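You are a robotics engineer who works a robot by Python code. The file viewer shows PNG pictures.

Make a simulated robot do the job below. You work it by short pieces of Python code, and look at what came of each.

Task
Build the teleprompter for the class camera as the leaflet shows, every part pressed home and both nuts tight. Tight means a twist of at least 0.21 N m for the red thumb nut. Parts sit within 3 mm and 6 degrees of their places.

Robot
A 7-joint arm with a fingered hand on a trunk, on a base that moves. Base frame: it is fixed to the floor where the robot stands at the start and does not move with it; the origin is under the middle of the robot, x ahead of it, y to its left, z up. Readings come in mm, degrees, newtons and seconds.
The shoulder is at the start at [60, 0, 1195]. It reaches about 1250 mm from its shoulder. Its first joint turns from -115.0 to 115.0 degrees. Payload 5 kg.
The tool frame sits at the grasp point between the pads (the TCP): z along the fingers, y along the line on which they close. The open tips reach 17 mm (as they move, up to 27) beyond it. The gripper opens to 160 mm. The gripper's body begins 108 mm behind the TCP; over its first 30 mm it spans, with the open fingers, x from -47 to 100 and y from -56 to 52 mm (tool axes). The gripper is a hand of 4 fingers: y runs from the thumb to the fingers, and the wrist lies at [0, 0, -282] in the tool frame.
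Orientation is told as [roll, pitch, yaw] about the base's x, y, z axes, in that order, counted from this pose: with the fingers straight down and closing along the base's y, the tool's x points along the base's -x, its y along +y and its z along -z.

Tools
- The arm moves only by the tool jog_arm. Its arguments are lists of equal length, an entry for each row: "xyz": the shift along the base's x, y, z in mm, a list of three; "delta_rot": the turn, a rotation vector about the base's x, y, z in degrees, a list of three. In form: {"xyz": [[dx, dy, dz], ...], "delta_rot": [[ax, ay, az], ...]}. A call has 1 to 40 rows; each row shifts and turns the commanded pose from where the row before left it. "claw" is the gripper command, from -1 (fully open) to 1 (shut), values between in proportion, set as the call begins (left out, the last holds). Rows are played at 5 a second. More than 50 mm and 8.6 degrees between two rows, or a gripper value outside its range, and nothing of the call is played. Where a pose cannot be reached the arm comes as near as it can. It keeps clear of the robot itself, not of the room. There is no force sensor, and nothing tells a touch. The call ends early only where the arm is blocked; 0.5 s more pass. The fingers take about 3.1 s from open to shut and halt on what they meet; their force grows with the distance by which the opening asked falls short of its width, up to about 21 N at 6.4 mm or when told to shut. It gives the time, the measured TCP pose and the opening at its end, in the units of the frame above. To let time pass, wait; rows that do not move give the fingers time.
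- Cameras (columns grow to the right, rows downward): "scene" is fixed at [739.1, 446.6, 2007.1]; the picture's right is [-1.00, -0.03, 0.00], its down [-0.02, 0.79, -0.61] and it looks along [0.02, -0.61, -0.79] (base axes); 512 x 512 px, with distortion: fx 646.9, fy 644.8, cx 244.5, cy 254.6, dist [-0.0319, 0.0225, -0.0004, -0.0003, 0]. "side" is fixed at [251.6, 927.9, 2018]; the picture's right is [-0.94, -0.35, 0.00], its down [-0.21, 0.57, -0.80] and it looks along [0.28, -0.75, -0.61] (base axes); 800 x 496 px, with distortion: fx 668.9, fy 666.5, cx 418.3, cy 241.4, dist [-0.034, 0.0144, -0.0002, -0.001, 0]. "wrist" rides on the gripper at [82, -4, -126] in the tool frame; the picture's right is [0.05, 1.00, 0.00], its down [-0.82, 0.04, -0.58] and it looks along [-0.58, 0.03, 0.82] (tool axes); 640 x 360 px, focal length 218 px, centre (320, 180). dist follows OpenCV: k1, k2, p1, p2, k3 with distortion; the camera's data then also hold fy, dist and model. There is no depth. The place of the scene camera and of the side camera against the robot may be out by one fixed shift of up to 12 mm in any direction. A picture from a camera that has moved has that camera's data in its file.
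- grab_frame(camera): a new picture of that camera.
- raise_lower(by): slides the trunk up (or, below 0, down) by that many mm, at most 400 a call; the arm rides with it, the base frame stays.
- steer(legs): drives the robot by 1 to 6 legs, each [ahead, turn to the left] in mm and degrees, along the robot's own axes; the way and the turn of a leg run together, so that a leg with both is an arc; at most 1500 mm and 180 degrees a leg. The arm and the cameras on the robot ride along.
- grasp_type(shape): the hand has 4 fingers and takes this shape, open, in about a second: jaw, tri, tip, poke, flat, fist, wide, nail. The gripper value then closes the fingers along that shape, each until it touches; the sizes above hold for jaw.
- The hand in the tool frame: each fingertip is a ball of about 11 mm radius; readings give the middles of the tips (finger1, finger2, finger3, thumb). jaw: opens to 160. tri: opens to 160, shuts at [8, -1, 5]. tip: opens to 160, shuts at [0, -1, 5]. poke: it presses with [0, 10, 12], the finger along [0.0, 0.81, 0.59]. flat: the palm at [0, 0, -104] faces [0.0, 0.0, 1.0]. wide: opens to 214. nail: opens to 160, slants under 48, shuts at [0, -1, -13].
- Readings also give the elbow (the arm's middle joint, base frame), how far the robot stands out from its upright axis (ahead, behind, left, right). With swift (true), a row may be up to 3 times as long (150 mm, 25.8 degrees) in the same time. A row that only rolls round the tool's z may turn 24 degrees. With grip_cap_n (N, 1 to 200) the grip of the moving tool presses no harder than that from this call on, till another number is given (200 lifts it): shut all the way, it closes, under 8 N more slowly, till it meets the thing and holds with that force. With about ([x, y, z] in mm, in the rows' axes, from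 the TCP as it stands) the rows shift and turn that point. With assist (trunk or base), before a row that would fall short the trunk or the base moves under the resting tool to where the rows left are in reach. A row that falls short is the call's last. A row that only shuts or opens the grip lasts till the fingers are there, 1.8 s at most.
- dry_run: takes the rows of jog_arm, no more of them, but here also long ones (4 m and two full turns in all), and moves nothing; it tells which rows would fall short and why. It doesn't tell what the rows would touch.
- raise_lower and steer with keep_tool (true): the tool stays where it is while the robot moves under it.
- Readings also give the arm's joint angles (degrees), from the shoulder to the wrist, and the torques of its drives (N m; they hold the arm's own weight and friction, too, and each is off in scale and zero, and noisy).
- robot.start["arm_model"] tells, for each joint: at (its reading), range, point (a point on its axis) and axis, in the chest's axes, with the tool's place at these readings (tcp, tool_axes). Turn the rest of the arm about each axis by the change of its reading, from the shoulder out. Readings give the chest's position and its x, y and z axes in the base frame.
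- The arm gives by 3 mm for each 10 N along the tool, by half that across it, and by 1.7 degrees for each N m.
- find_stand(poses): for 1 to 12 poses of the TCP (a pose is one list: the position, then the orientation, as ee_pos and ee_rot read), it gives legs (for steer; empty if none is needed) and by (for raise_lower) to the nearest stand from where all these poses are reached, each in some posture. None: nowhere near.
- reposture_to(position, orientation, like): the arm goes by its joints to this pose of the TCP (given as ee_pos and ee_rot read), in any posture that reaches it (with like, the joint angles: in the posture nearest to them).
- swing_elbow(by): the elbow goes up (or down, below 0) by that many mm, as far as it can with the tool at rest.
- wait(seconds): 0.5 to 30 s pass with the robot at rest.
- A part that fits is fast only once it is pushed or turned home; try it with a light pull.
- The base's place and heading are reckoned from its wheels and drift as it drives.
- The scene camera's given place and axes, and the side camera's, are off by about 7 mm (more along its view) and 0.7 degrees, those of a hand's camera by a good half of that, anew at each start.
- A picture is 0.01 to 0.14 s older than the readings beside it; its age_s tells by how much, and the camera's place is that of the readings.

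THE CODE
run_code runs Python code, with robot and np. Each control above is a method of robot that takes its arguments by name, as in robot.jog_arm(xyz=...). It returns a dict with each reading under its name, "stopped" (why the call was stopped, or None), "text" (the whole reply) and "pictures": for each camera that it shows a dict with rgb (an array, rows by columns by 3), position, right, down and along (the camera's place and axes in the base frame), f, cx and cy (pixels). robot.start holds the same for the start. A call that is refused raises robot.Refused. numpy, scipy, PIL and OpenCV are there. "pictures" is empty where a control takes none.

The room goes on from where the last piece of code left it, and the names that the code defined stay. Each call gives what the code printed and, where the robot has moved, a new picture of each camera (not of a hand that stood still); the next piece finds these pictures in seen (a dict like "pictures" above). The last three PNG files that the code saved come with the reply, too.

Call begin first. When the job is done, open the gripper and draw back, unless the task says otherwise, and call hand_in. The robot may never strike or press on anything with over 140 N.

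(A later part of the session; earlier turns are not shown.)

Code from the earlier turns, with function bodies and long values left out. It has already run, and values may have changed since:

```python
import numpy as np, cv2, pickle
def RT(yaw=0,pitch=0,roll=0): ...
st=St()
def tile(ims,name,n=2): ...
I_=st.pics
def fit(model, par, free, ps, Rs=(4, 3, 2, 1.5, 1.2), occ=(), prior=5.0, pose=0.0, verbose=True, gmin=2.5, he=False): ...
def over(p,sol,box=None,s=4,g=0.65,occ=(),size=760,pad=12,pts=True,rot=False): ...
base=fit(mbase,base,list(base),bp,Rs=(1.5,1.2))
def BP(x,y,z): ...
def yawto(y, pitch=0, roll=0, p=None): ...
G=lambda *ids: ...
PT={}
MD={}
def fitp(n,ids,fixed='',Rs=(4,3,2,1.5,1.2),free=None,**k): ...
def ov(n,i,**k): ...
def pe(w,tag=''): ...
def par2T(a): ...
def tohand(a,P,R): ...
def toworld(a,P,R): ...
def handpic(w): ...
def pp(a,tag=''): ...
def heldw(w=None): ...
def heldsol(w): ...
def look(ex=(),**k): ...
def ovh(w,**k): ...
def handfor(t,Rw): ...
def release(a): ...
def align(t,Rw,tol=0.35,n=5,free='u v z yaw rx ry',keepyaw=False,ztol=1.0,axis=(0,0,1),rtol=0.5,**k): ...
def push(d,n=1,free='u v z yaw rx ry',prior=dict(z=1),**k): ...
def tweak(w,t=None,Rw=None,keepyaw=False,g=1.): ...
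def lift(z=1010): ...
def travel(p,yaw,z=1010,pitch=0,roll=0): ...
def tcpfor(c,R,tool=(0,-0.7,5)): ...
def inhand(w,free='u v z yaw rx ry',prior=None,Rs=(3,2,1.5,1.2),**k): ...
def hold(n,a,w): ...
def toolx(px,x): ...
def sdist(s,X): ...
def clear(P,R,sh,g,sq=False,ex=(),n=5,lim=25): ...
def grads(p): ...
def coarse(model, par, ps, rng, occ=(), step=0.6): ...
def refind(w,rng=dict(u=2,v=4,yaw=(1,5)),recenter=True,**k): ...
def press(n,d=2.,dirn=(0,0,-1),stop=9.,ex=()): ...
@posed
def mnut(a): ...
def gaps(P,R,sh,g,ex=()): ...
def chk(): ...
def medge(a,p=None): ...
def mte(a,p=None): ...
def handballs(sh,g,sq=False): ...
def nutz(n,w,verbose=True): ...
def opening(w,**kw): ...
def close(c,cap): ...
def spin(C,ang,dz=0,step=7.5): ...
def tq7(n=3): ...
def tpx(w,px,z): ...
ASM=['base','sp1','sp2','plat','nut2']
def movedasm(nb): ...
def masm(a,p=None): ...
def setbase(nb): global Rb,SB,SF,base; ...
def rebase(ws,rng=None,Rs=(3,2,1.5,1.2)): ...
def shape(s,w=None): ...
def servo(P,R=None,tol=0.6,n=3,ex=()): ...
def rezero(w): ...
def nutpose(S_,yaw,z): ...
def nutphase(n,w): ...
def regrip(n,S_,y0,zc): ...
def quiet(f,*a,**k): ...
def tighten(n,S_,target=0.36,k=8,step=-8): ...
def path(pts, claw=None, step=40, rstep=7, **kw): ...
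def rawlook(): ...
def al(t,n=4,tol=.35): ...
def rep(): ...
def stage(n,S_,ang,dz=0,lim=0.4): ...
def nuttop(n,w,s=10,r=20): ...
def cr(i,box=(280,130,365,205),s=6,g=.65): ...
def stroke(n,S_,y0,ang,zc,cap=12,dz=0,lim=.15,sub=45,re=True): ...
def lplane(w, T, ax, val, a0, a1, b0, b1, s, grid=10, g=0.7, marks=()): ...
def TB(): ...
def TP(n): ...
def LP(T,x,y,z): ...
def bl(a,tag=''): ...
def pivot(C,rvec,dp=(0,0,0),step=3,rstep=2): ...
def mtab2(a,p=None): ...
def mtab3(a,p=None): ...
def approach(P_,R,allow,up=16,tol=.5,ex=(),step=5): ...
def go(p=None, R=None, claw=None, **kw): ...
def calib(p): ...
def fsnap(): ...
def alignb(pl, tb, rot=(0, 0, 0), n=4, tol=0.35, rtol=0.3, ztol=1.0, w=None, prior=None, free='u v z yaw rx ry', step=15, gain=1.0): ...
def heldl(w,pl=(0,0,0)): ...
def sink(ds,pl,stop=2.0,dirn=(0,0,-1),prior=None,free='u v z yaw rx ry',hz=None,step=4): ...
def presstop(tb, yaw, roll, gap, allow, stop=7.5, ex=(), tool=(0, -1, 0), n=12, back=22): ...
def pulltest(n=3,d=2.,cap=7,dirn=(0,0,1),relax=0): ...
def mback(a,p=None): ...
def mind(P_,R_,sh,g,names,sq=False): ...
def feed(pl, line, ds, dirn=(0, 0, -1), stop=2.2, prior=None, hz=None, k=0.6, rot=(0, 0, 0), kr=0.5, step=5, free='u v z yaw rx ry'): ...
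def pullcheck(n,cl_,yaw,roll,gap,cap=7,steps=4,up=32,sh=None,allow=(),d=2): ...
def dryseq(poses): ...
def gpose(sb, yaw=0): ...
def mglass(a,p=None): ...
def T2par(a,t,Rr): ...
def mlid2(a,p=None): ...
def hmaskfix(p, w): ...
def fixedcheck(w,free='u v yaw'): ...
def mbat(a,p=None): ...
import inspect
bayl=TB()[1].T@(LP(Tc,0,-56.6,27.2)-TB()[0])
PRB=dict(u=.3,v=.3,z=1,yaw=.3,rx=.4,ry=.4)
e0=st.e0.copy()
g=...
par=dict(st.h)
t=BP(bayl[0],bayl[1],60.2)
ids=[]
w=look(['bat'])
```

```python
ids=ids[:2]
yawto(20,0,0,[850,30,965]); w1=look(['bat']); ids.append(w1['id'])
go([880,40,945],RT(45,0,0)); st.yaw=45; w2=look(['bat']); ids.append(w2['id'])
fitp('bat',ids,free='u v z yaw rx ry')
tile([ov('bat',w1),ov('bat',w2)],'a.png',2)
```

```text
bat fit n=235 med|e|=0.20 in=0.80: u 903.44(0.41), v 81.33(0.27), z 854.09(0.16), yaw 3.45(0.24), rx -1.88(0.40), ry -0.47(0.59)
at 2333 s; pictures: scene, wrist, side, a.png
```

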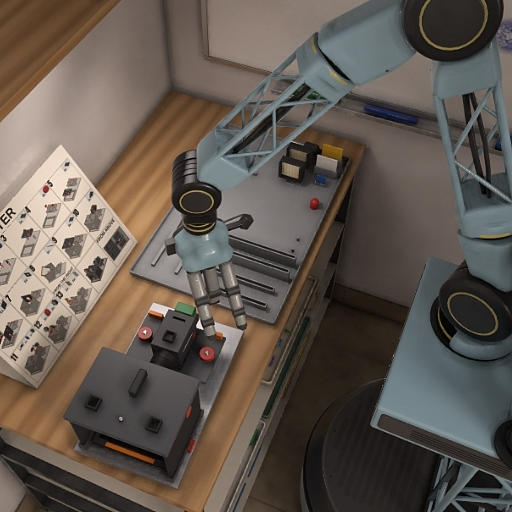

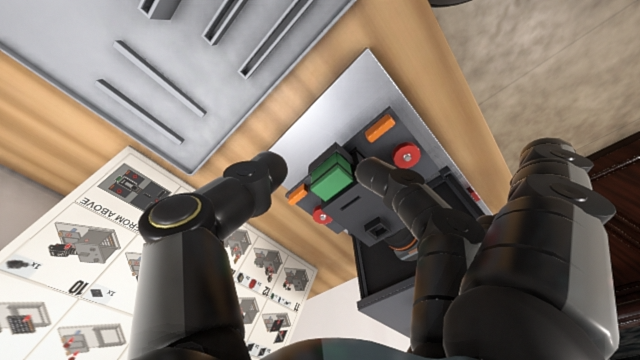

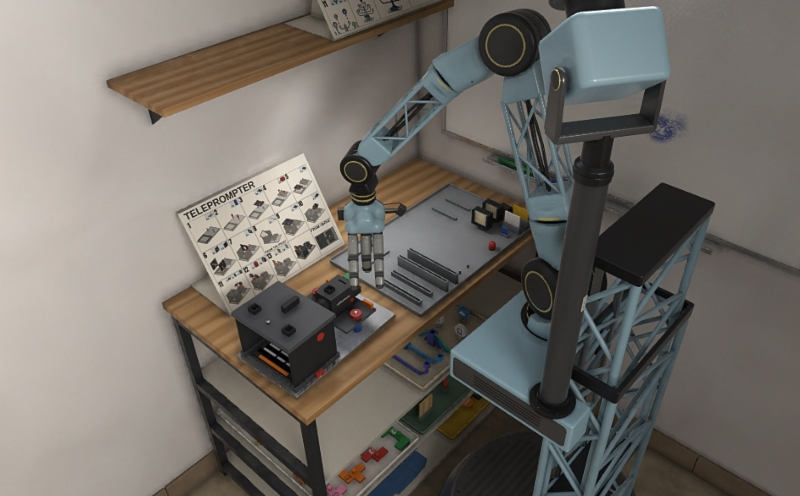

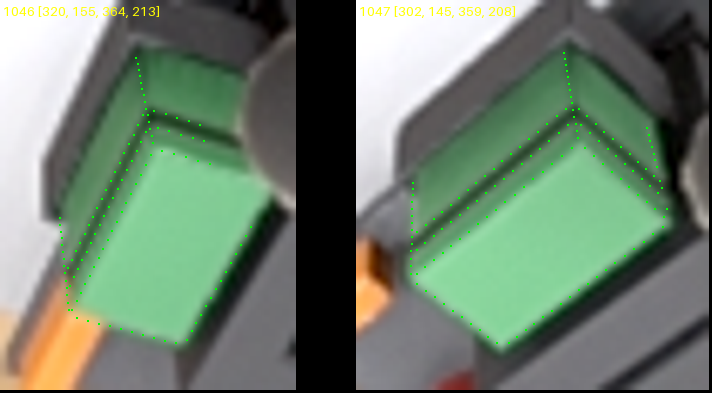

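```python
ASM.append('bat')
fitp('bat',ids,free='u v z yaw'); print(bl(PT['bat']))
PT['bat'].update(rx=0,ry=0); fitp('bat',ids,free='u v z yaw'); print(bl(PT['bat']))
lift(985); opening(3,grip_cap_n=200); yawto(base['yaw']-90,0,4.5,BP(0,-227,190))
w=presstop((0.2,-227.5,103.6),-90,4.5,3,{'bat','cam'},stop=7.5,ex=['bat'])
```

```text
bat fit n=239 med|e|=0.20 in=0.79: u 903.44(0.09), v 81.33(0.05), z 854.07(0.16), yaw 3.44(0.23)
 local [   0.5  -228.33   59.53] rot [-1.9  -0.35 -0.05]
(array([   0.5 , -228.33,   59.53]), array([-1.9 , -0.35, -0.05]))
bat fit n=239 med|e|=0.22 in=0.73: u 902.93(0.09), v 82.62(0.05), z 854.21(0.15), yaw 3.08(0.28)
 local [   0.07 -227.     59.67] rot [ 0.    0.   -0.41]
(array([   0.07, -227.  ,   59.67]), array([ 0.  ,  0.  , -0.41]))
  servo 1048 [ -0.28   1.11 -21.54] [ 0.54 -0.34 -0.39]
  servo 1049 [-0.26 -0.17 -0.4 ] [-0.09 -0.19  0.1 ]
1051 P [903.69  83.63 919.34] give 0.1 tips [0.1 5.4 6.1] [  0.1 -11.4   4.1] tq [-27.72 -11.6 ]
1052 P [903.6   83.69 919.1 ] give 1.5 tips [0.1 5.4 6.1] [  0.2 -12.    3.1] tq [-26.61 -10.96]
1053 P [903.41  83.25 918.5 ] give 2.6 tips [0.1 5.4 6.1] [-0.1 -9.5  2.6] tq [-24.42 -10.85]
1054 P [903.25  83.26 918.33] give 4.2 tips [0.1 5.4 6.1] [-0.1 -9.5  2.6] tq [-22.79  -9.2 ]
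1055 P [903.53  83.48 918.09] give 5.6 tips [0.1 5.4 6.1] [-0.1 -9.5  2.6] tq [-20.71  -9.31]
1056 P [903.22  83.76 918.11] give 7.3 tips [0.1 5.4 6.1] [-0.1 -9.5  2.6] tq [-19.92  -7.48]
1057 P [902.85  83.4  917.4 ] give 8.3 tips [0.1 5.4 6.1] [-0.1 -9.5  2.6] tq [-18.54  -6.4 ]
at 2359 s; pictures: scene, wrist, side
```

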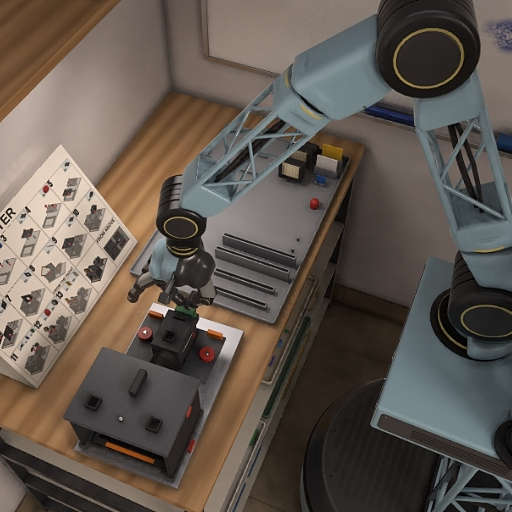

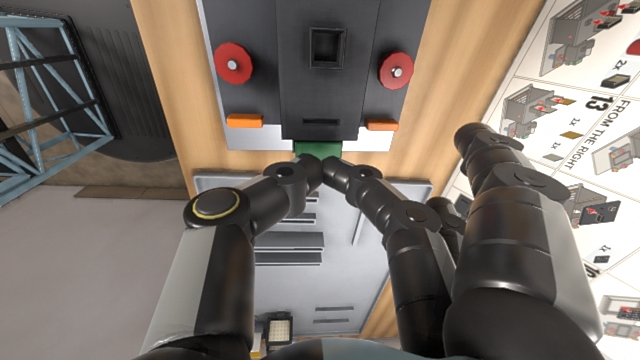

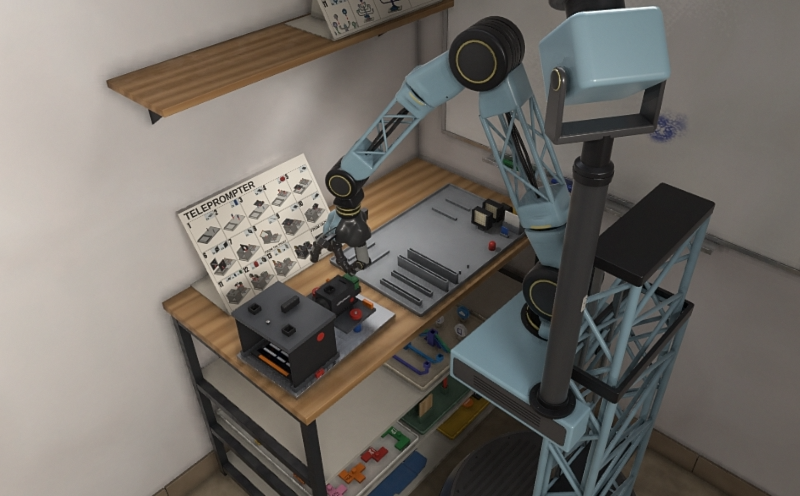

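```python
lift(990); opening(30,grip_cap_n=200)
yawto(2,0,0,[830,-430,930]); w=look(); ida=[w['id']]
go([790,-420,900]); w=look(); ida.append(w['id'])
print(PT['sd'],PT['r7'],PT['white'],PT['r5'],PT['r6'],PT['tally'],PT['mic'],PT['led1'],sep='\n')
for sh in ['tip','jaw','tri','nail']:
    print(sh); 
    for b in handballs(sh,12,False): print('  ',b[0],np.round(b[1],0),b[2])
    if sh=='jaw': break
```

```text
{'u': 794.9193084164494, 'v': -457.5460747493778, 'z': 816.817711275609, 'yaw': 1.7509611591526122, 'rx': -0.5607635918387777, 'ry': 0, 'w': 11.957600282753646, 't': 1.1382537386375156, 'h': 32}
{'u': 796.5, 'v': -455, 'z': 786, 'yaw': 0, 'w': 15, 'l': 4, 'h': 8}
{'u': 795.2586172001619, 'v': -495.5, 'z': 848.2, 'yaw': 0.2870012226844332, 'rx': 0, 'ry': 0, 'w': 27.399416055480472, 't': 1.5, 'h': 62}
{'u': 796.5, 'v': -495.5, 'z': 786, 'yaw': 0, 'w': 30, 'l': 4, 'h': 27}
{'u': 796.5, 'v': -539.5, 'z': 786, 'yaw': 0, 'w': 30, 'l': 4, 'h': 27}
{'u': 784.2142993221813, 'v': -380.78754725527733, 'z': 784.691968734572, 'r': 10.461428126767368, 'h': 14}
{'u': 882.4202558856006, 'v': -545.3038191865406, 'z': 815.2387612828591, 'yaw': 89.1505198014932, 'rx': 0, 'ry': 0, 'r1': 10.221936285296142, 'r2': 14.234542959137917, 'y0': -31.376966656357897, 'y1': 10, 'y2': 44.389964724808756}
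{'w': 30.814092441430585, 'y0': -12.309007362826344, 'y1': 10, 'y2': 16.31888134438587, 'h': 50.189321636742214, 'b': 7.017021009201586, 'dz': -0.9999999999657282, 'bb': 6.250559851618674, 'rx': 0, 'ry': 0, 'yaw': 0.5369856916544822, 'u': 869.622313374275, 'v': -443.41871977528484, 'z': 851.4790690794462}
tip
   thumb-tip [  0. -19.   4.] 12.3
   thumb-0 [  0. -21.  -0.] 12.640000000000002
   thumb-0 [  0. -23.  -4.] 12.98
   thumb-0 [  0. -25.  -8.] 13.32
   thumb-0 [  0. -27. -12.] 13.66
   thumb-1 [  0. -29. -16.] 14.0
   thumb-1 [  0. -35. -24.] 14.600000000000001
   thumb-1 [  0. -40. -31.] 15.200000000000001
   thumb-1 [  0. -45. -38.] 15.8
   thumb-1 [  0. -50. -46.] 16.400000000000002
   thumb-2 [  0. -55. -53.] 17.0
   thumb-2 [  0. -52. -65.] 17.200000000000003
   thumb-2 [  0. -49. -78.] 17.4
   thumb-2 [  0. -46. -90.] 17.6
   thumb-2 [   0.  -43. -103.] 17.8
   f1-tip [ 30. 124. -14.] 11.0
   f1-0 [ 30. 121. -17.] 11.200000000000001
   f1-0 [ 30. 118. -19.] 11.4
   f1-0 [ 30. 114. -22.] 11.6
   f1-0 [ 30. 111. -24.] 11.8
   f1-1 [ 30. 108. -27.] 12.0
   f1-1 [ 30. 101. -34.] 12.200000000000001
   f1-1 [ 30.  94. -41.] 12.399999999999999
   f1-1 [ 30.  87. -48.] 12.6
   f1-1 [ 30.  80. -55.] 12.8
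   f1-2 [ 30.  73. -62.] 13.0
   f1-2 [ 30.  66. -72.] 13.200000000000001
   f1-2 [ 30.  59. -82.] 13.4
   f1-2 [ 30.  52. -92.] 13.600000000000001
   f1-2 [  30.   45. -102.] 13.8
   f2-tip [ 0. 17.  6.] 11.0
   f2-0 [ 0. 21.  3.] 11.200000000000001
   f2-0 [ 0. 24. -1.] 11.4
   f2-0 [ 0. 28. -4.] 11.6
   f2-0 [ 0. 32. -7.] 11.8
   f2-1 [  0.  36. -10.] 12.0
   f2-1 [  0.  39. -18.] 12.200000000000001
   f2-1 [  0.  42. -26.] 12.399999999999999
   f2-1 [  0.  45. -34.] 12.6
   f2-1 [  0.  48. -42.] 12.8
   f2-2 [  0.  51. -50.] 13.0
   f2-2 [  0.  48. -62.] 13.200000000000001
   f2-2 [  0.  46. -75.] 13.4
   f2-2 [  0.  43. -87.] 13.600000000000001
   f2-2 [   0.   41. -100.] 13.8
   f3-tip [-30. 124. -14.] 11.0
   f3-0 [-30. 121. -17.] 11.200000000000001
   f3-0 [-30. 118. -19.] 11.4
   f3-0 [-30. 114. -22.] 11.6
   f3-0 [-30. 111. -24.] 11.8
   f3-1 [-30. 108. -27.] 12.0
   f3-1 [-30. 101. -34.] 12.200000000000001
   f3-1 [-30.  94. -41.] 12.399999999999999
   f3-1 [-30.  87. -48.] 12.6
   f3-1 [-30.  80. -55.] 12.8
   f3-2 [-30.  73. -62.] 13.0
   f3-2 [-30.  66. -72.] 13.200000000000001
   f3-2 [-30.  59. -82.] 13.4
   f3-2 [-30.  52. -92.] 13.600000000000001
   f3-2 [ -30.   45. -102.] 13.8
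   palm [ -30  -30 -126] 24
   palm [ -30  -30 -150] 24
   palm [ -30    0 -126] 24
   palm [ -30    0 -150] 24
   palm [ -30   30 -126] 24
   palm [ -30   30 -150] 24
   palm [   0  -30 -126] 24
   palm [   0  -30 -150] 24
   palm [   0    0 -126] 24
   palm [   0    0 -150] 24
   palm [   0   30 -126] 24
   palm [   0   30 -150] 24
   palm [  30  -30 -126] 24
   palm [  30  -30 -150] 24
   palm [  30    0 -126] 24
   palm [  30    0 -150] 24
   palm [  30   30 -126] 24
   palm [  30   30 -150] 24
   camera [  88.   -5. -132.] 22
   camera [  60.   -5. -150.] 15
   wrist [   0.    0. -210.] 45
   wrist [   0.    0. -282.] 70
jaw
   thumb-tip [  0. -19.   4.] 12.3
   thumb-0 [  0. -21.  -0.] 12.640000000000002
   thumb-0 [  0. -23.  -4.] 12.98
   thumb-0 [  0. -25.  -8.] 13.32
   thumb-0 [  0. -27. -12.] 13.66
   thumb-1 [  0. -29. -16.] 14.0
   thumb-1 [  0. -35. -24.] 14.600000000000001
   thumb-1 [  0. -40. -31.] 15.200000000000001
   thumb-1 [  0. -45. -38.] 15.8
   thumb-1 [  0. -50. -46.] 16.400000000000002
   thumb-2 [  0. -55. -53.] 17.0
   thumb-2 [  0. -52. -65.] 17.200000000000003
   thumb-2 [  0. -49. -78.] 17.4
   thumb-2 [  0. -46. -90.] 17.6
   thumb-2 [   0.  -43. -103.] 17.8
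   f1-tip [30. 17.  6.] 11.0
   f1-0 [30. 21.  3.] 11.200000000000001
   f1-0 [30. 24. -1.] 11.4
   f1-0 [30. 28. -4.] 11.6
   f1-0 [30. 32. -7.] 11.8
   f1-1 [ 30.  36. -10.] 12.0
   f1-1 [ 30.  39. -18.] 12.200000000000001
   f1-1 [ 30.  42. -26.] 12.399999999999999
   f1-1 [ 30.  45. -34.] 12.6
   f1-1 [ 30.  48. -42.] 12.8
   f1-2 [ 30.  51. -50.] 13.0
   f1-2 [ 30.  48. -62.] 13.200000000000001
   f1-2 [ 30.  46. -75.] 13.4
   f1-2 [ 30.  43. -87.] 13.600000000000001
   f1-2 [  30.   41. -100.] 13.8
   f2-tip [ 0. 17.  6.] 11.0
   f2-0 [ 0. 21.  3.] 11.200000000000001
   f2-0 [ 0. 24. -1.] 11.4
   f2-0 [ 0. 28. -4.] 11.6
   f2-0 [ 0. 32. -7.] 11.8
   f2-1 [  0.  36. -10.] 12.0
   f2-1 [  0.  39. -18.] 12.200000000000001
   f2-1 [  0.  42. -26.] 12.399999999999999
   f2-1 [  0.  45. -34.] 12.6
   f2-1 [  0.  48. -42.] 12.8
   f2-2 [  0.  51. -50.] 13.0
   f2-2 [  0.  48. -62.] 13.200000000000001
   f2-2 [  0.  46. -75.] 13.4
   f2-2 [  0.  43. -87.] 13.600000000000001
   f2-2 [   0.   41. -100.] 13.8
   f3-tip [-30.  17.   6.] 11.0
   f3-0 [-30.  21.   3.] 11.200000000000001
   f3-0 [-30.  24.  -1.] 11.4
   f3-0 [-30.  28.  -4.] 11.6
   f3-0 [-30.  32.  -7.] 11.8
   f3-1 [-30.  36. -10.] 12.0
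   f3-1 [-30.  39. -18.] 12.200000000000001
   f3-1 [-30.  42. -26.] 12.399999999999999
   f3-1 [-30.  45. -34.] 12.6
   f3-1 [-30.  48. -42.] 12.8
   f3-2 [-30.  51. -50.] 13.0
   f3-2 [-30.  48. -62.] 13.200000000000001
   f3-2 [-30.  46. -75.] 13.4
   f3-2 [-30.  43. -87.] 13.600000000000001
   f3-2 [ -30.   41. -100.] 13.8
   palm [ -30  -30 -126] 24
   palm [ -30  -30 -150] 24
   palm [ -30    0 -126] 24
   palm [ -30    0 -150] 24
   palm [ -30   30 -126] 24
   palm [ -30   30 -150] 24
   palm [   0  -30 -126] 24
   palm [   0  -30 -150] 24
   palm [   0    0 -126] 24
   palm [   0    0 -150] 24
   palm [   0   30 -126] 24
   palm [   0   30 -150] 24
   palm [  30  -30 -126] 24
   palm [  30  -30 -150] 24
   palm [  30    0 -126] 24
   palm [  30    0 -150] 24
   palm [  30   30 -126] 24
   palm [  30   30 -150] 24
   camera [  88.   -5. -132.] 22
   camera [  60.   -5. -150.] 15
   wrist [   0.    0. -210.] 45
   wrist [   0.    0. -282.] 70
at 2366 s; pictures: scene, wrist, side
```

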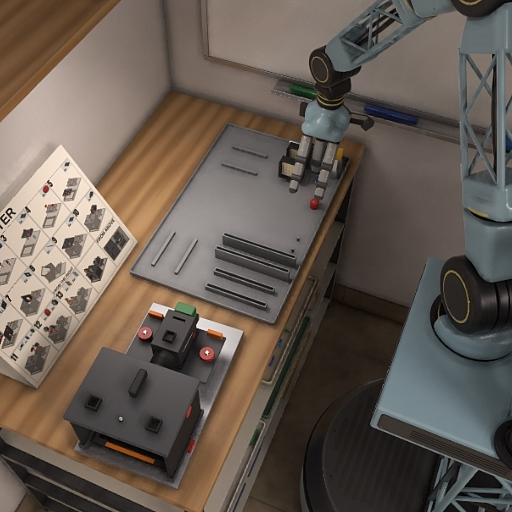

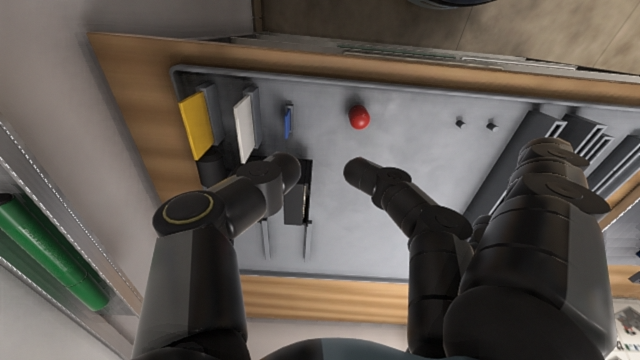

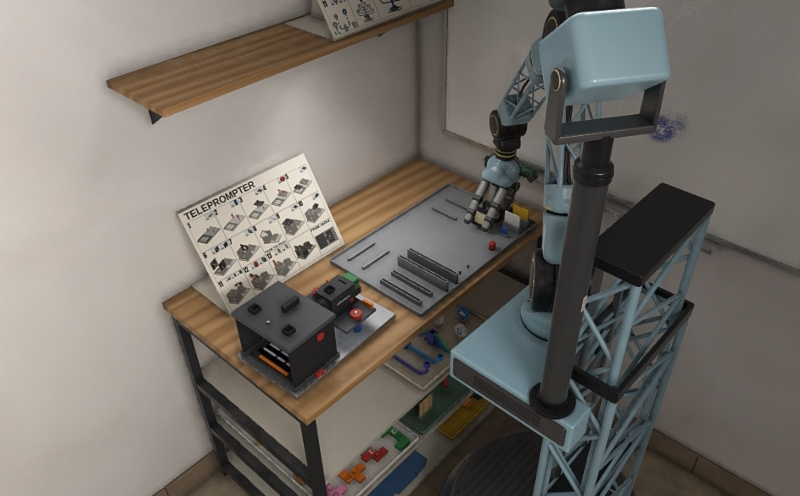

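```python
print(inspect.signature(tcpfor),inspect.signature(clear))
for roll in [18,21,24,27]:
  for gap in [9,12]:
    R=RT(-178.2,0,roll)
    hb=handballs('tip',gap,False); f=[b[1] for b in hb if b[0]=='f2-tip'][0]; t=[b[1] for b in hb if b[0]=='thumb-tip'][0]
    f=R@np.array(f,float); t=R@np.array(t,float)
    # finger ball 3 mm under the top, mid-gap on the card
    P_=np.array([794.9,-457.5,0])-np.array([(f[0]+t[0])/2,(f[1]+11+t[1]-12.3)/2,0]); P_[2]=813.8-f[2]
    print(roll,gap,P_.round(1),'f',(P_+f).round(1),'t',(P_+t).round(1),mind(P_,R,'tip',gap,['white','r7','sd','yel','tally','led1','r5']))
clear(P_,R,'tip',gap,n=8)
print(dryseq([([800,-430,930],RT(-90,0,0)),([800,-440,930],RT(-178,0,22)),(P_,RT(-178,0,22))])['text'])
```

```text
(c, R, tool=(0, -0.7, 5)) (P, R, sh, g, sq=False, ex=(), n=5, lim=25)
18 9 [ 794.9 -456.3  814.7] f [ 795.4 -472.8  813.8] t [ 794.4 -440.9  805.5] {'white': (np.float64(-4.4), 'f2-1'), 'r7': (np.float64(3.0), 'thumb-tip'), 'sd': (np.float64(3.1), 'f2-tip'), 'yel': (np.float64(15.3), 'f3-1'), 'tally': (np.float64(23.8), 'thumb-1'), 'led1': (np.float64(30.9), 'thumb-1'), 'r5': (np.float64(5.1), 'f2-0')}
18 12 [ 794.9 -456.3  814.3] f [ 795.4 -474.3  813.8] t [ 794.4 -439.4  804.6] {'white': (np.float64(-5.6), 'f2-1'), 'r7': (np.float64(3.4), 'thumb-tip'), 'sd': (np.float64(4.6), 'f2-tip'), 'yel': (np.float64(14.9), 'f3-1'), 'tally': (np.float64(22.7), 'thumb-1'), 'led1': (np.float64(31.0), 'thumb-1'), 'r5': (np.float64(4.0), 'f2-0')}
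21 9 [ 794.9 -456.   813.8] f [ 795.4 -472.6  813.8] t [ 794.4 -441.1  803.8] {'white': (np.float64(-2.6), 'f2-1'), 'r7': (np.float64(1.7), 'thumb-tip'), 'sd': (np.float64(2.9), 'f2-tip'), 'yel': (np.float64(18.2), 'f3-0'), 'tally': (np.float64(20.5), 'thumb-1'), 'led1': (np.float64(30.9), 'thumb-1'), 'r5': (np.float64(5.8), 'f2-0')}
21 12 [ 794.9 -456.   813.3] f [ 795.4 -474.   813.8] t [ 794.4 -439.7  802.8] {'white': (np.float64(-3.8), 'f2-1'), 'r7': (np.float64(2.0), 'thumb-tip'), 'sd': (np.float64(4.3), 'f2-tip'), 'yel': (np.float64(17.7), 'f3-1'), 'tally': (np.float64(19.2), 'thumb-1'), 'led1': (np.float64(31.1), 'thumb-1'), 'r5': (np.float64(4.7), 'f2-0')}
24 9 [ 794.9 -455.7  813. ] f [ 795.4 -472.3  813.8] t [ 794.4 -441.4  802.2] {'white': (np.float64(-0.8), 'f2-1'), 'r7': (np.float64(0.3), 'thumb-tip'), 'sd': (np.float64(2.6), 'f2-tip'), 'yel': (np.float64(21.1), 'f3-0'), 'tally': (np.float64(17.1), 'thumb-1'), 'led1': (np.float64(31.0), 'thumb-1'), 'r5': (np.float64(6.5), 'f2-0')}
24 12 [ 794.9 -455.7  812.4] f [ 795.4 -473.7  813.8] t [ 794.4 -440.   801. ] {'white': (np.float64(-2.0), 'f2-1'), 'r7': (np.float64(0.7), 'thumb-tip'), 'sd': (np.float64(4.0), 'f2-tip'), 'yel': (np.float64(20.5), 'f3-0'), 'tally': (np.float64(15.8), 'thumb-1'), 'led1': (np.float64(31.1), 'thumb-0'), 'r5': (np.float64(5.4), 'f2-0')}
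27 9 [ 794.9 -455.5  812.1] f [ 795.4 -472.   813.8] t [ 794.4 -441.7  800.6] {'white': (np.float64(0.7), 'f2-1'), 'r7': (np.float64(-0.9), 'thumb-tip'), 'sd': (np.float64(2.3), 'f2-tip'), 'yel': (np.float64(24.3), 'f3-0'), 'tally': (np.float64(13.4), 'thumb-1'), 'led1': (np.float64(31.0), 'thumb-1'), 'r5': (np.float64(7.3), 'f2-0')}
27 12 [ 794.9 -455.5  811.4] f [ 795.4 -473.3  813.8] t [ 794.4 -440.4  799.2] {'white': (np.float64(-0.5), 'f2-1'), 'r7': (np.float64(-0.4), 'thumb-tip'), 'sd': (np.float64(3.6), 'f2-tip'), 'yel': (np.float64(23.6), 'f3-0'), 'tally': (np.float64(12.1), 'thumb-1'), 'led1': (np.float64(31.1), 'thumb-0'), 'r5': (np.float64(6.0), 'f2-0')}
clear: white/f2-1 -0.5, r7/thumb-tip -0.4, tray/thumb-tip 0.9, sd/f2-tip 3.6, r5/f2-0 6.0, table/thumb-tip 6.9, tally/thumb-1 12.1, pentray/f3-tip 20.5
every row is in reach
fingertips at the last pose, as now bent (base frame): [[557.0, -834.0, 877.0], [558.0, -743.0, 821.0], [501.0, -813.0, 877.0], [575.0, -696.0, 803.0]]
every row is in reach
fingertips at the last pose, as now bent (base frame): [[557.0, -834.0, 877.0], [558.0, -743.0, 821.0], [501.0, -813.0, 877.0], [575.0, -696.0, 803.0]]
at 2366 s; pictures: scene, wrist, side
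```

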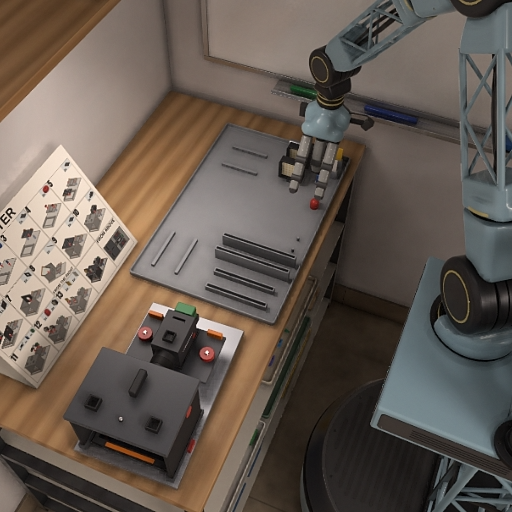

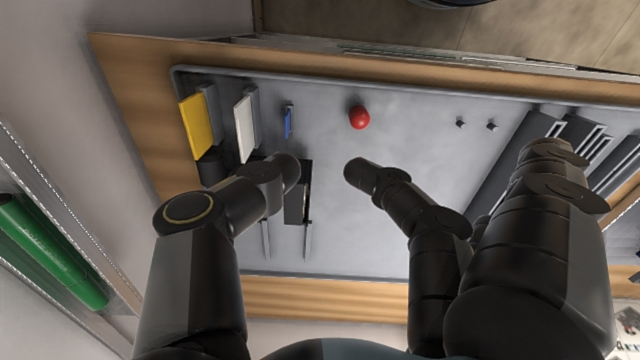

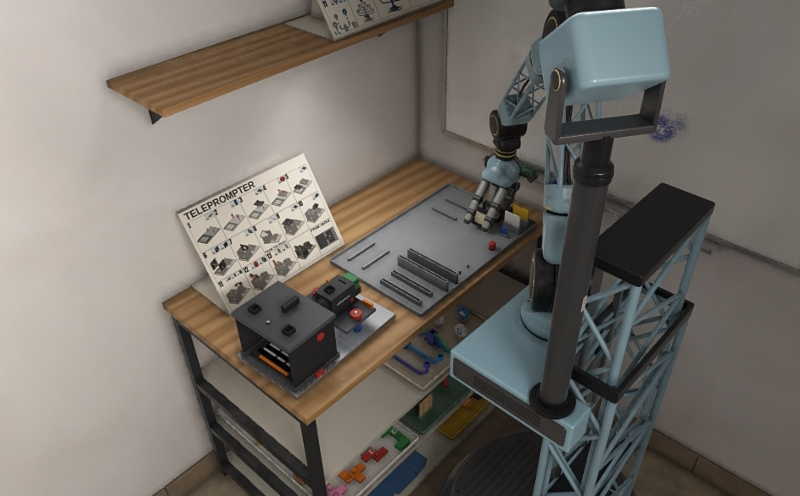

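```python
go([775,-470,905]); w=look(); ida.append(w['id'])
go([800,-410,945]); yawto(-90,0,0,[800,-400,945]); w=look(); ida.append(w['id'])
yawto(-178.2,0,23,[770,-440,925]); w=look(); ida.append(w['id']); wa=w
opening(8,grip_cap_n=200)
go([785,-445,885]); w=look(); ida.append(w['id']); wb=w
fitp('sd',ida,free='u v z yaw rx'); fitp('white',ida,free='u v z yaw rx w t'); fitp('yel',ida,free='u v z yaw rx')
tile([ov('sd',I_[i] if 0 else G(i)) if callable(G) else ov('sd',G[i]) for i in ida],'a.png',3)
```

```text
sd fit n=199 med|e|=0.19 in=0.74: u 794.85(0.11), v -457.39(0.14), z 816.39(0.39), yaw 2.02(0.57), rx -0.60(0.73)
white fit n=499 med|e|=0.21 in=0.74: u 794.97(0.06), v -496.95(0.09), z 848.23(0.19), yaw 0.52(0.17), rx 6.53(0.12), w 27.43(0.06), t 0.00(0.05)
yel fit n=312 med|e|=0.13 in=0.88: u 795.64(0.07), v -540.35(0.13), z 848.04(0.20), yaw 0.62(0.17), rx -0.21(0.41)
Traceback (most recent call last):
  File "code216", line 7, in <module>
    tile([ov('sd',I_[i] if 0 else G(i)) if callable(G) else ov('sd',G[i]) for i in ida],'a.png',3)
          ~~^^^^^^^^^^^^^^^^^^^^^^^^^^^
  File "code37", line 38, in ov
    def ov(n,i,**k): return over(I_[i] if isinstance(i,int) else i,MD[n](PT[n]),occ=others(n),**dict(dict(size=390,g='auto',pad=8),**k))
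                            ~~~~^^^^^^^^^^^^^^^^^^^^^^^^^^^^^^^^^^^^^^^^^^^^^^^^^^^^^^^^^^^^^^^^^^^^^^^^^^^^^^^^^^^^^^^^^^^^^^^^^^^^^^^^
TypeError: list indices must be integers or slices, not str
at 2379 s; pictures: scene, wrist, side
```

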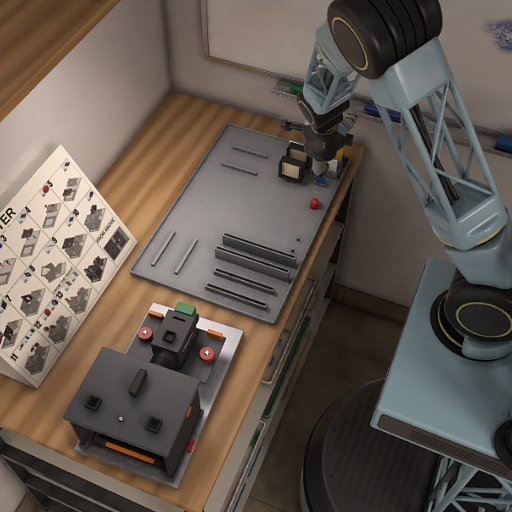

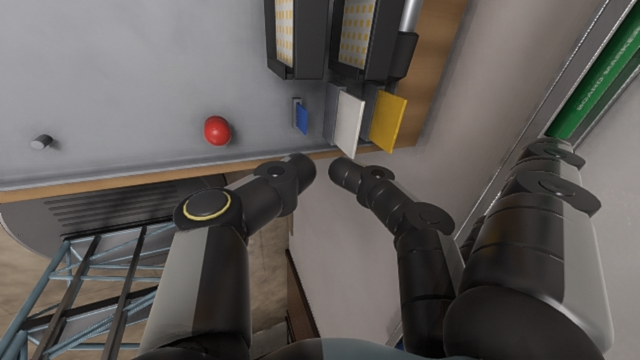

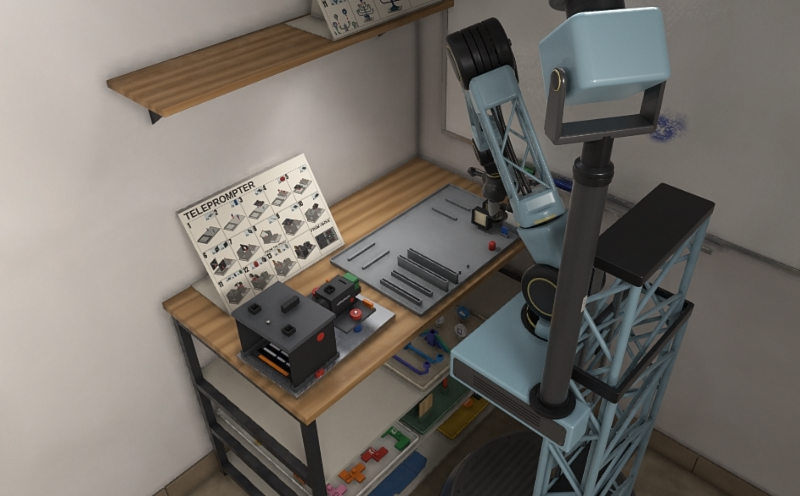

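```python
PT['white'].update(t=1.5,rx=0,v=-497.5)
fitp('white',ida,free='u v z yaw')
tile([ov('white',i) for i in ida],'a.png',3)
tile([ov('sd',i) for i in ida],'b.png',3)
```

```text
white fit n=279 med|e|=0.32 in=0.56: u 795.44(0.08), v -496.94(0.10), z 847.87(0.27), yaw 3.95(0.18)
at 2379 s; pictures: a.png, b.png
```

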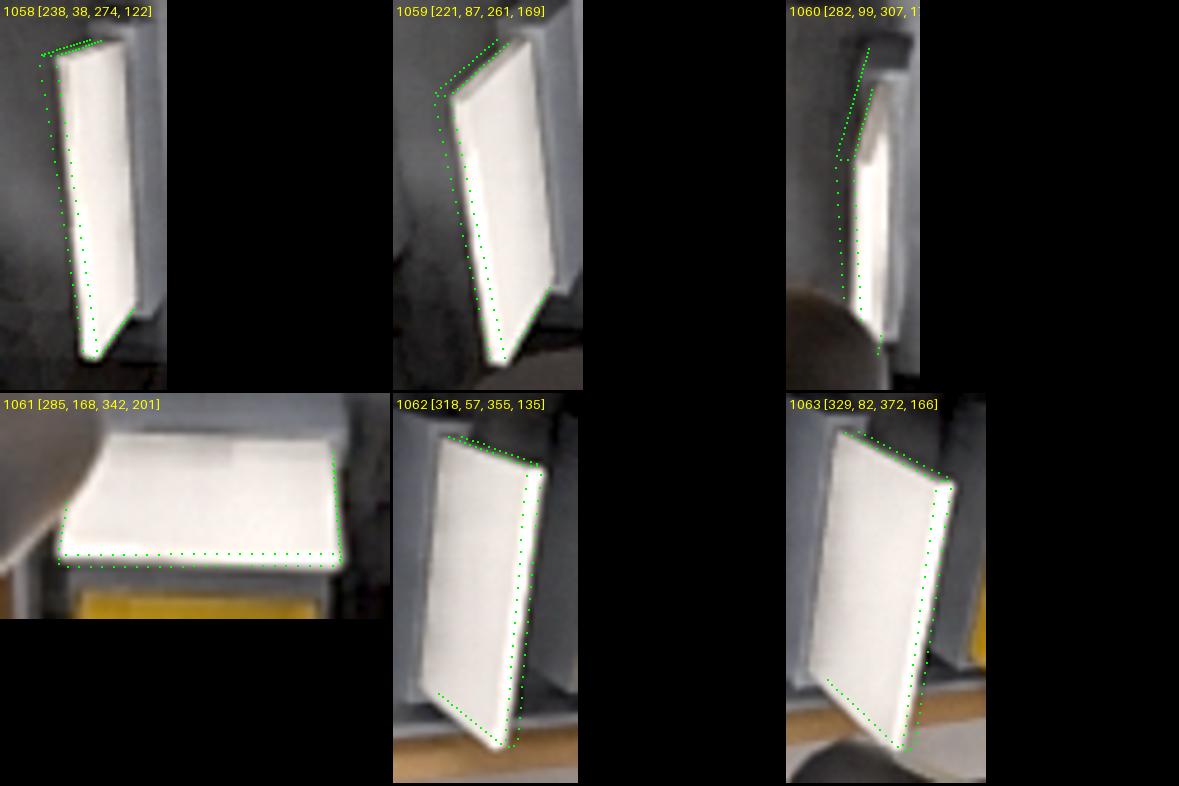

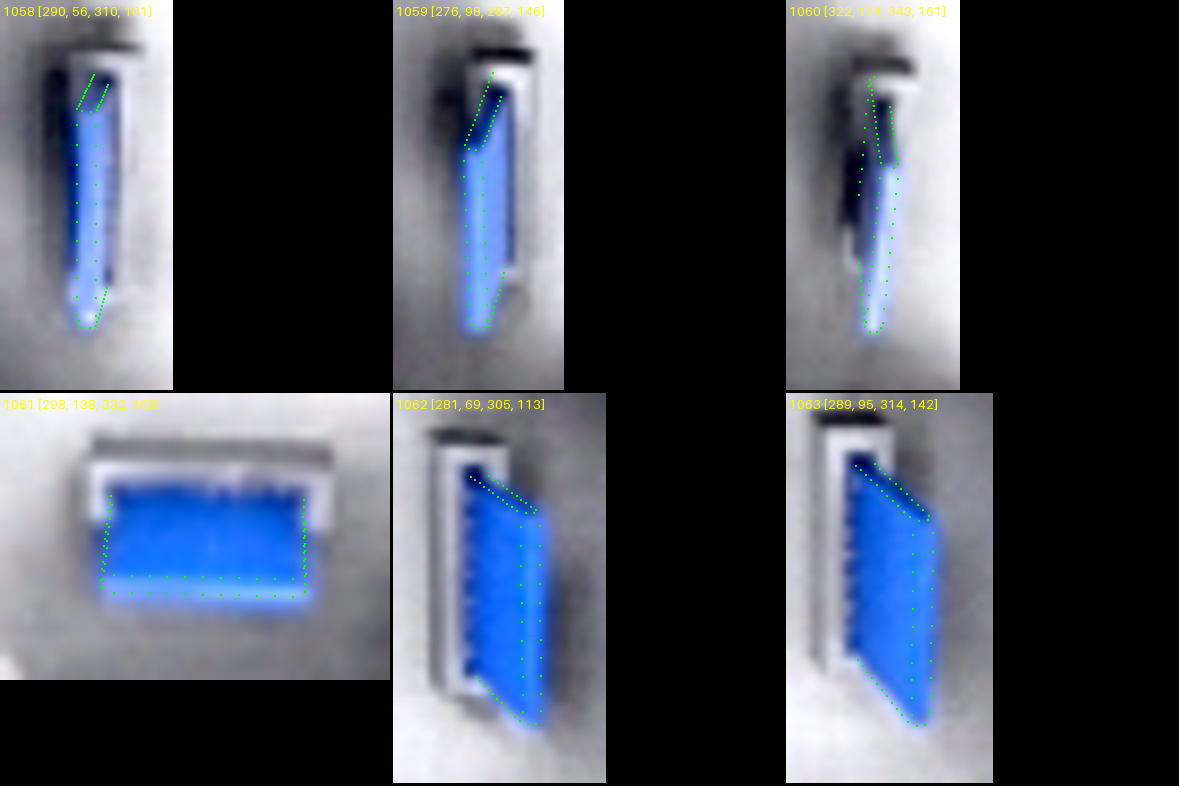

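```python
PT['white'].update(u=795.26,v=-495.5,z=848.2,yaw=.45,t=1.5,rx=0)
PT['r7'].update(u=794.9,v=-457.2,yaw=1.5)
fitp('r7',ida,free='u v w l h yaw')
tile([ov('r7',i) for i in ida[1:]]+[ov('white',ida[-1])],'a.png',3)
roll=23;gap=8
R=RT(-178.1,0,roll)
hb=handballs('tip',gap,False); f=[b[1] for b in hb if b[0]=='f2-tip'][0]; t=[b[1] for b in hb if b[0]=='thumb-tip'][0]
print(f,t,st.tips,st.gap)
f=R@np.array(f,float); t=R@np.array(t,float)
Psd=np.array([794.85,-457.4+1.2,0])-np.array([(f[0]+t[0])/2,(f[1]+11+t[1]-12.3)/2,0]); Psd[2]=813.6-f[2]; Rsd=R
print(Psd,'f',(Psd+f).round(1),'t',(Psd+t).round(1),mind(Psd,R,'tip',gap,['white','r7','sd','yel','tally','led1','r5']))
```

```text
r7 Traceback (most recent call last):
  File "code218", line 3, in <module>
    fitp('r7',ida,free='u v w l h yaw')
    ~~~~^^^^^^^^^^^^^^^^^^^^^^^^^^^^^^^
  File "code37", line 37, in fitp
    PT[n]=fit(MD[n],PT[n],fr,G(*ids),Rs=Rs,occ=others(n),**k)
          ~~~^^^^^^^^^^^^^^^^^^^^^^^^^^^^^^^^^^^^^^^^^^^^^^^^
ValueError: need at least one array to concatenate
at 2379 s; pictures: none, as the robot has not moved
```

```python
PT['r7'].update(u=794.9,v=-457.2,l=4.5)
roll=23;gap=8
R=RT(-178.1,0,roll)
hb=handballs('tip',gap,False); f=[b[1] for b in hb if b[0]=='f2-tip'][0]; t=[b[1] for b in hb if b[0]=='thumb-tip'][0]
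print(f,t,st.tips,st.gap)
f=R@np.array(f,float); t=R@np.array(t,float)
Psd=np.array([794.85,-457.4+1.0,0])-np.array([(f[0]+t[0])/2,(f[1]+11+t[1]-12.3)/2,0]); Psd[2]=813.6-f[2]; Rsd=R
print(Psd,'f',(Psd+f).round(1),'t',(Psd+t).round(1),mind(Psd,R,'tip',gap,['white','r7','sd','yel','tally','led1','r5']))
st.allow={'white'}
w=servo(Psd+[0,3,40],Rsd,n=3,tol=.6)
st.allow={'white','sd'}
w=servo(Psd+[0,0,18],Rsd,n=3,tol=.5); pe(w); print(mind(w['P'],w['R'],'tip',gap,['white','sd','r7']))
tile([cr(w,(240,90,400,230),5)],'a.png',1)
```

```text
[ 0. 15.  6.] [  0. -17.   4.] [[ 29.9 125.  -15.2]
 [ -0.1  13.8   6. ]
 [-30.1 124.8 -14.7]
 [  0.4 -17.1   4.5]] 8.0
[ 794.82 -454.72  813.26] f [ 795.4 -470.9  813.6] t [ 794.3 -440.6  802.9] {'white': (np.float64(0.2), 'f2-1'), 'r7': (np.float64(2.7), 'thumb-tip'), 'sd': (np.float64(1.3), 'f2-tip'), 'yel': (np.float64(20.0), 'f3-0'), 'tally': (np.float64(17.9), 'thumb-1'), 'led1': (np.float64(31.1), 'thumb-1'), 'r5': (np.float64(7.5), 'f2-0')}
  servo 1064 [ 10.09  -7.52 -37.01] [-0.2  -0.21  0.03]
  servo 1065 [ 0.34  1.05 -0.79] [-0.31 -0.17  0.03]
  servo 1066 [-0.09  0.57 -0.62] [0.1  0.01 0.05]
  servo 1067 [ -0.08  -2.45 -22.64] [0.1  0.01 0.06]
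  servo 1068 [-0.8  -1.51 -0.37] [0.12 0.04 0.07]
  servo 1069 [ 0.66  0.36 -0.13] [ 0.11 -0.    0.05]
 1069 P [ 794.16 -455.08  831.39] ypr [-178.15   -0.01   23.11] P-cp [-0.29  0.67  6.97] read-P [ 0.94 -0.34  0.51] gap 8.0
{'white': (np.float64(1.3), 'f2-1'), 'sd': (np.float64(3.7), 'thumb-tip'), 'r7': (np.float64(17.2), 'thumb-tip')}
at 2385 s; pictures: scene, wrist, side, a.png
```

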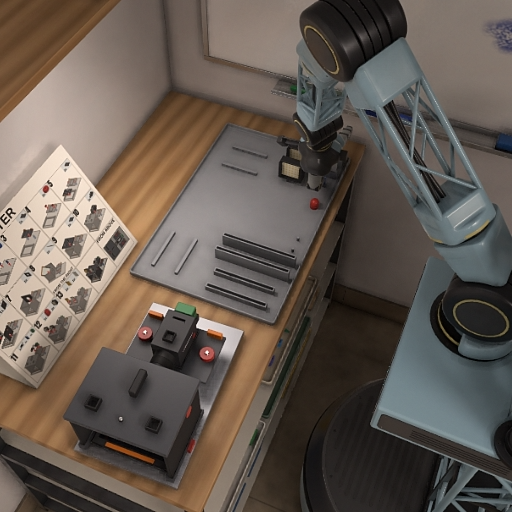

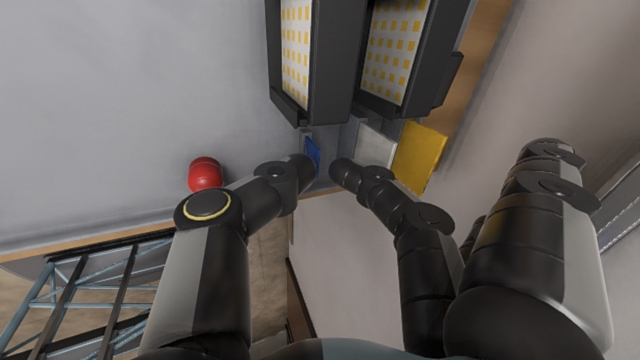

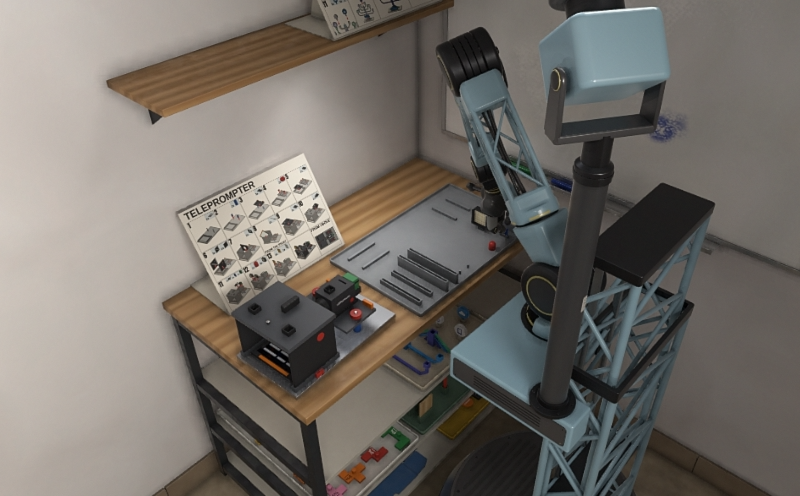

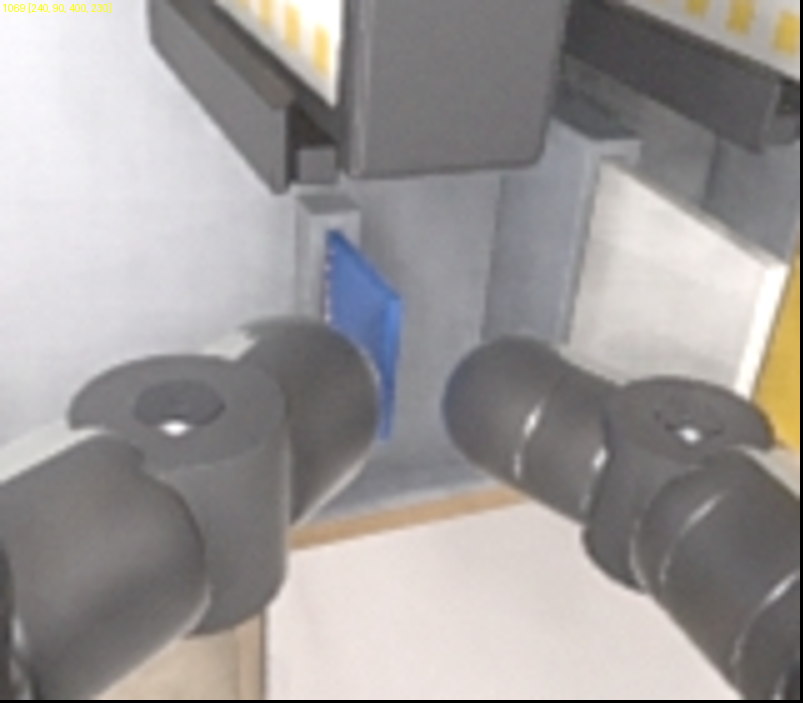

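```python
st.allow={'white','sd','r7','tray','r5'}
Psd[1]-=0.3
ws=[]
for dz in [11,5,0]:
    go(st.cp+(Psd+[0,0,dz]-w['P'])*np.array([.7,.7,1]),step=4); w=look(['sd']); pe(w); ws.append(w); print(mind(w['P'],w['R'],'tip',gap,['white','sd','r7']),st.tips[1],st.tips[3])
st.w=w
tile([over(x,MD['sd'](PT['sd'])+MD['white'](PT['white']),size=500,g='auto',pad=10) for x in ws],'a.png',2)
```

```text
1070 P [ 794.46 -455.03  824.49] ypr [-178.17   -0.     23.11] P-cp [-0.45  0.67  7.19] read-P [0.51 0.21 0.11] gap 8.0
{'white': (np.float64(-0.0), 'f2-1'), 'sd': (np.float64(3.0), 'thumb-tip'), 'r7': (np.float64(11.0), 'thumb-tip')} [-0.1 13.8  6. ] [  0.4 -17.1   4.5]
 1071 P [ 794.47 -455.26  817.73] ypr [-178.14   -0.04   23.16] P-cp [-0.69  0.43  6.66] read-P [ 1.82  0.65 -0.33] gap 8.0
{'white': (np.float64(-0.3), 'f2-1'), 'sd': (np.float64(2.0), 'f2-tip'), 'r7': (np.float64(5.3), 'thumb-tip')} [-0.1 13.8  6. ] [  0.4 -17.1   4.5]
 1072 P [ 794.39 -456.58  813.22] ypr [-178.2    -0.05   23.12] P-cp [-1.01 -1.06  6.61] read-P [0.58 1.22 1.48] gap 8.0
{'white': (np.float64(-1.6), 'f2-1'), 'sd': (np.float64(1.6), 'thumb-tip'), 'r7': (np.float64(1.2), 'thumb-tip')} [-0.1 13.8  6. ] [  0.4 -17.1   4.5]
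at 2389 s; pictures: scene, wrist, side, a.png
```

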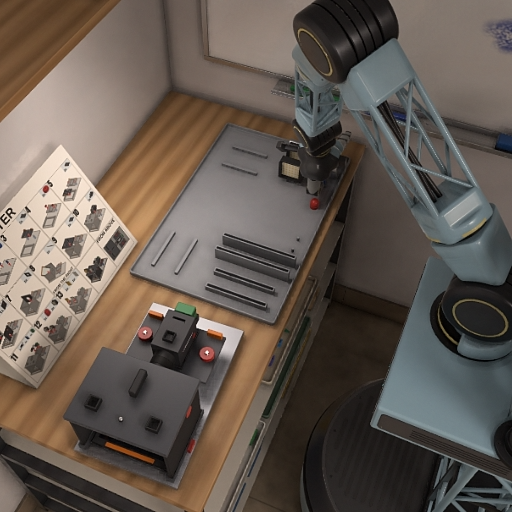

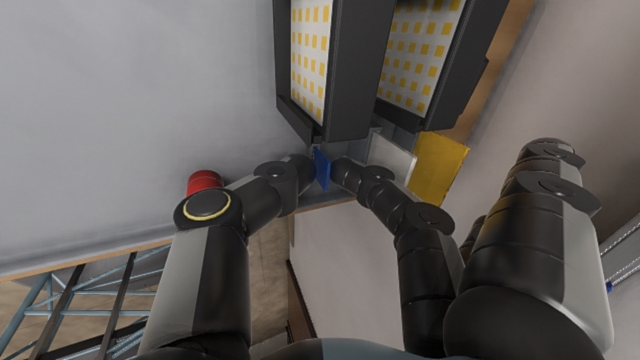

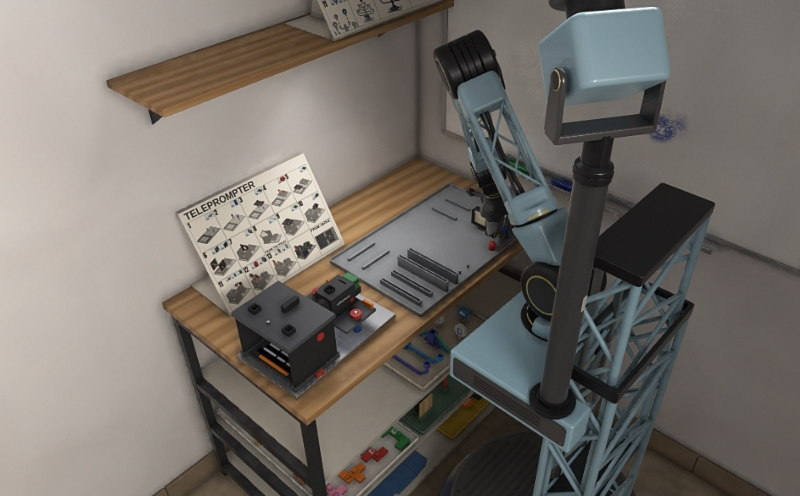

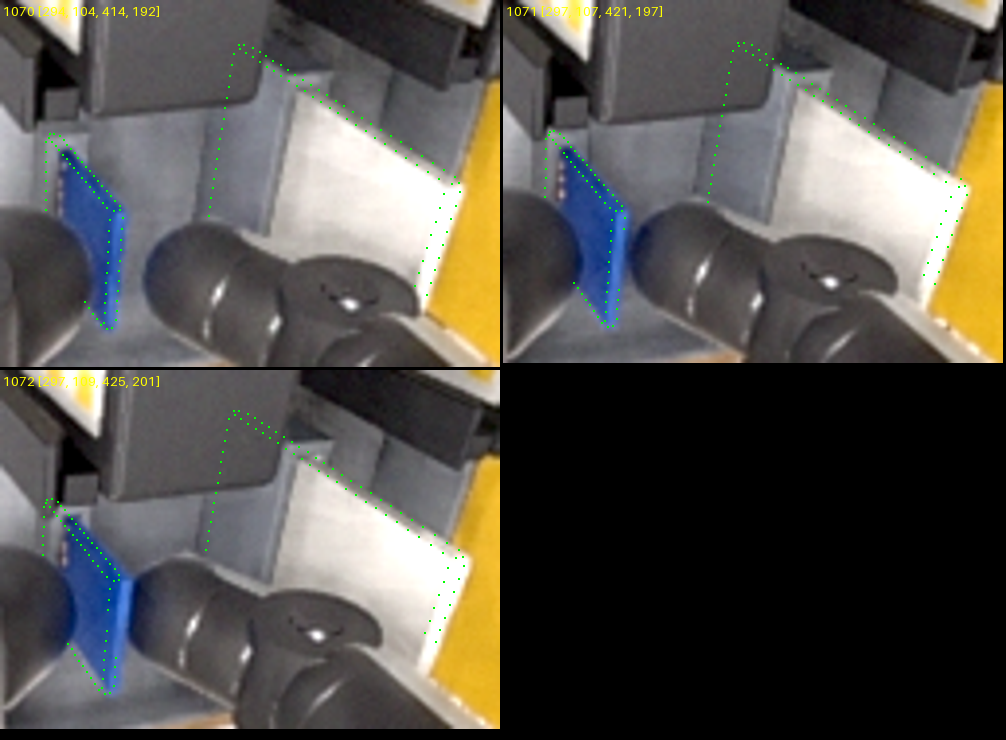

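```python
close(0,5); w=look(['sd']); pe(w); print(st.tips[1],st.tips[3]); ws=[w]
a=fit(MD['sd'],PT['sd'],'u v rx',[w],Rs=(3,2,1.5),prior=dict(u=.5,v=2,rx=6))
hold('sd',a,w)
for dz in [5,6]:
    go(st.cp+[0,0.6,dz],step=4); w=look(); pe(w); ws.append(w); print(st.tips[1],st.tips[3])
tile([cr(x,(285,125,365,205),5) for x in ws],'a.png',3)
```

```text
1073 P [ 794.46 -456.41  813.33] ypr [-178.19   -0.04   23.06] P-cp [-0.95 -0.89  6.73] read-P [0.47 1.15 1.37] gap 0.0
[0.6 9.3 5.9] [ -0.3 -12.    3.3]
fit n=22 med|e|=0.30 in=0.64: u 794.92(0.40), v -457.69(0.53), rx -0.90(1.55)
in hand u -0.42 v 2.39 z 2.31 yaw 180.21 rx -22.15 ry 0.02
 1074 P [ 795.07 -454.62  818.27] ypr [-178.15   -0.04   23.05] P-cp [-0.33  0.3   6.67] read-P [0.47 0.25 0.03] gap 0.0
[0.6 9.3 5.9] [ -0.3 -12.    3.3]
 1075 P [ 794.68 -453.86  823.9 ] ypr [-178.13    0.03   23.09] P-cp [-0.73  0.46  6.3 ] read-P [ 0.01  0.54 -1.1 ] gap 0.0
[0.6 9.3 5.9] [ -0.3 -12.    3.3]
at 2393 s; pictures: scene, wrist, side, a.png
```

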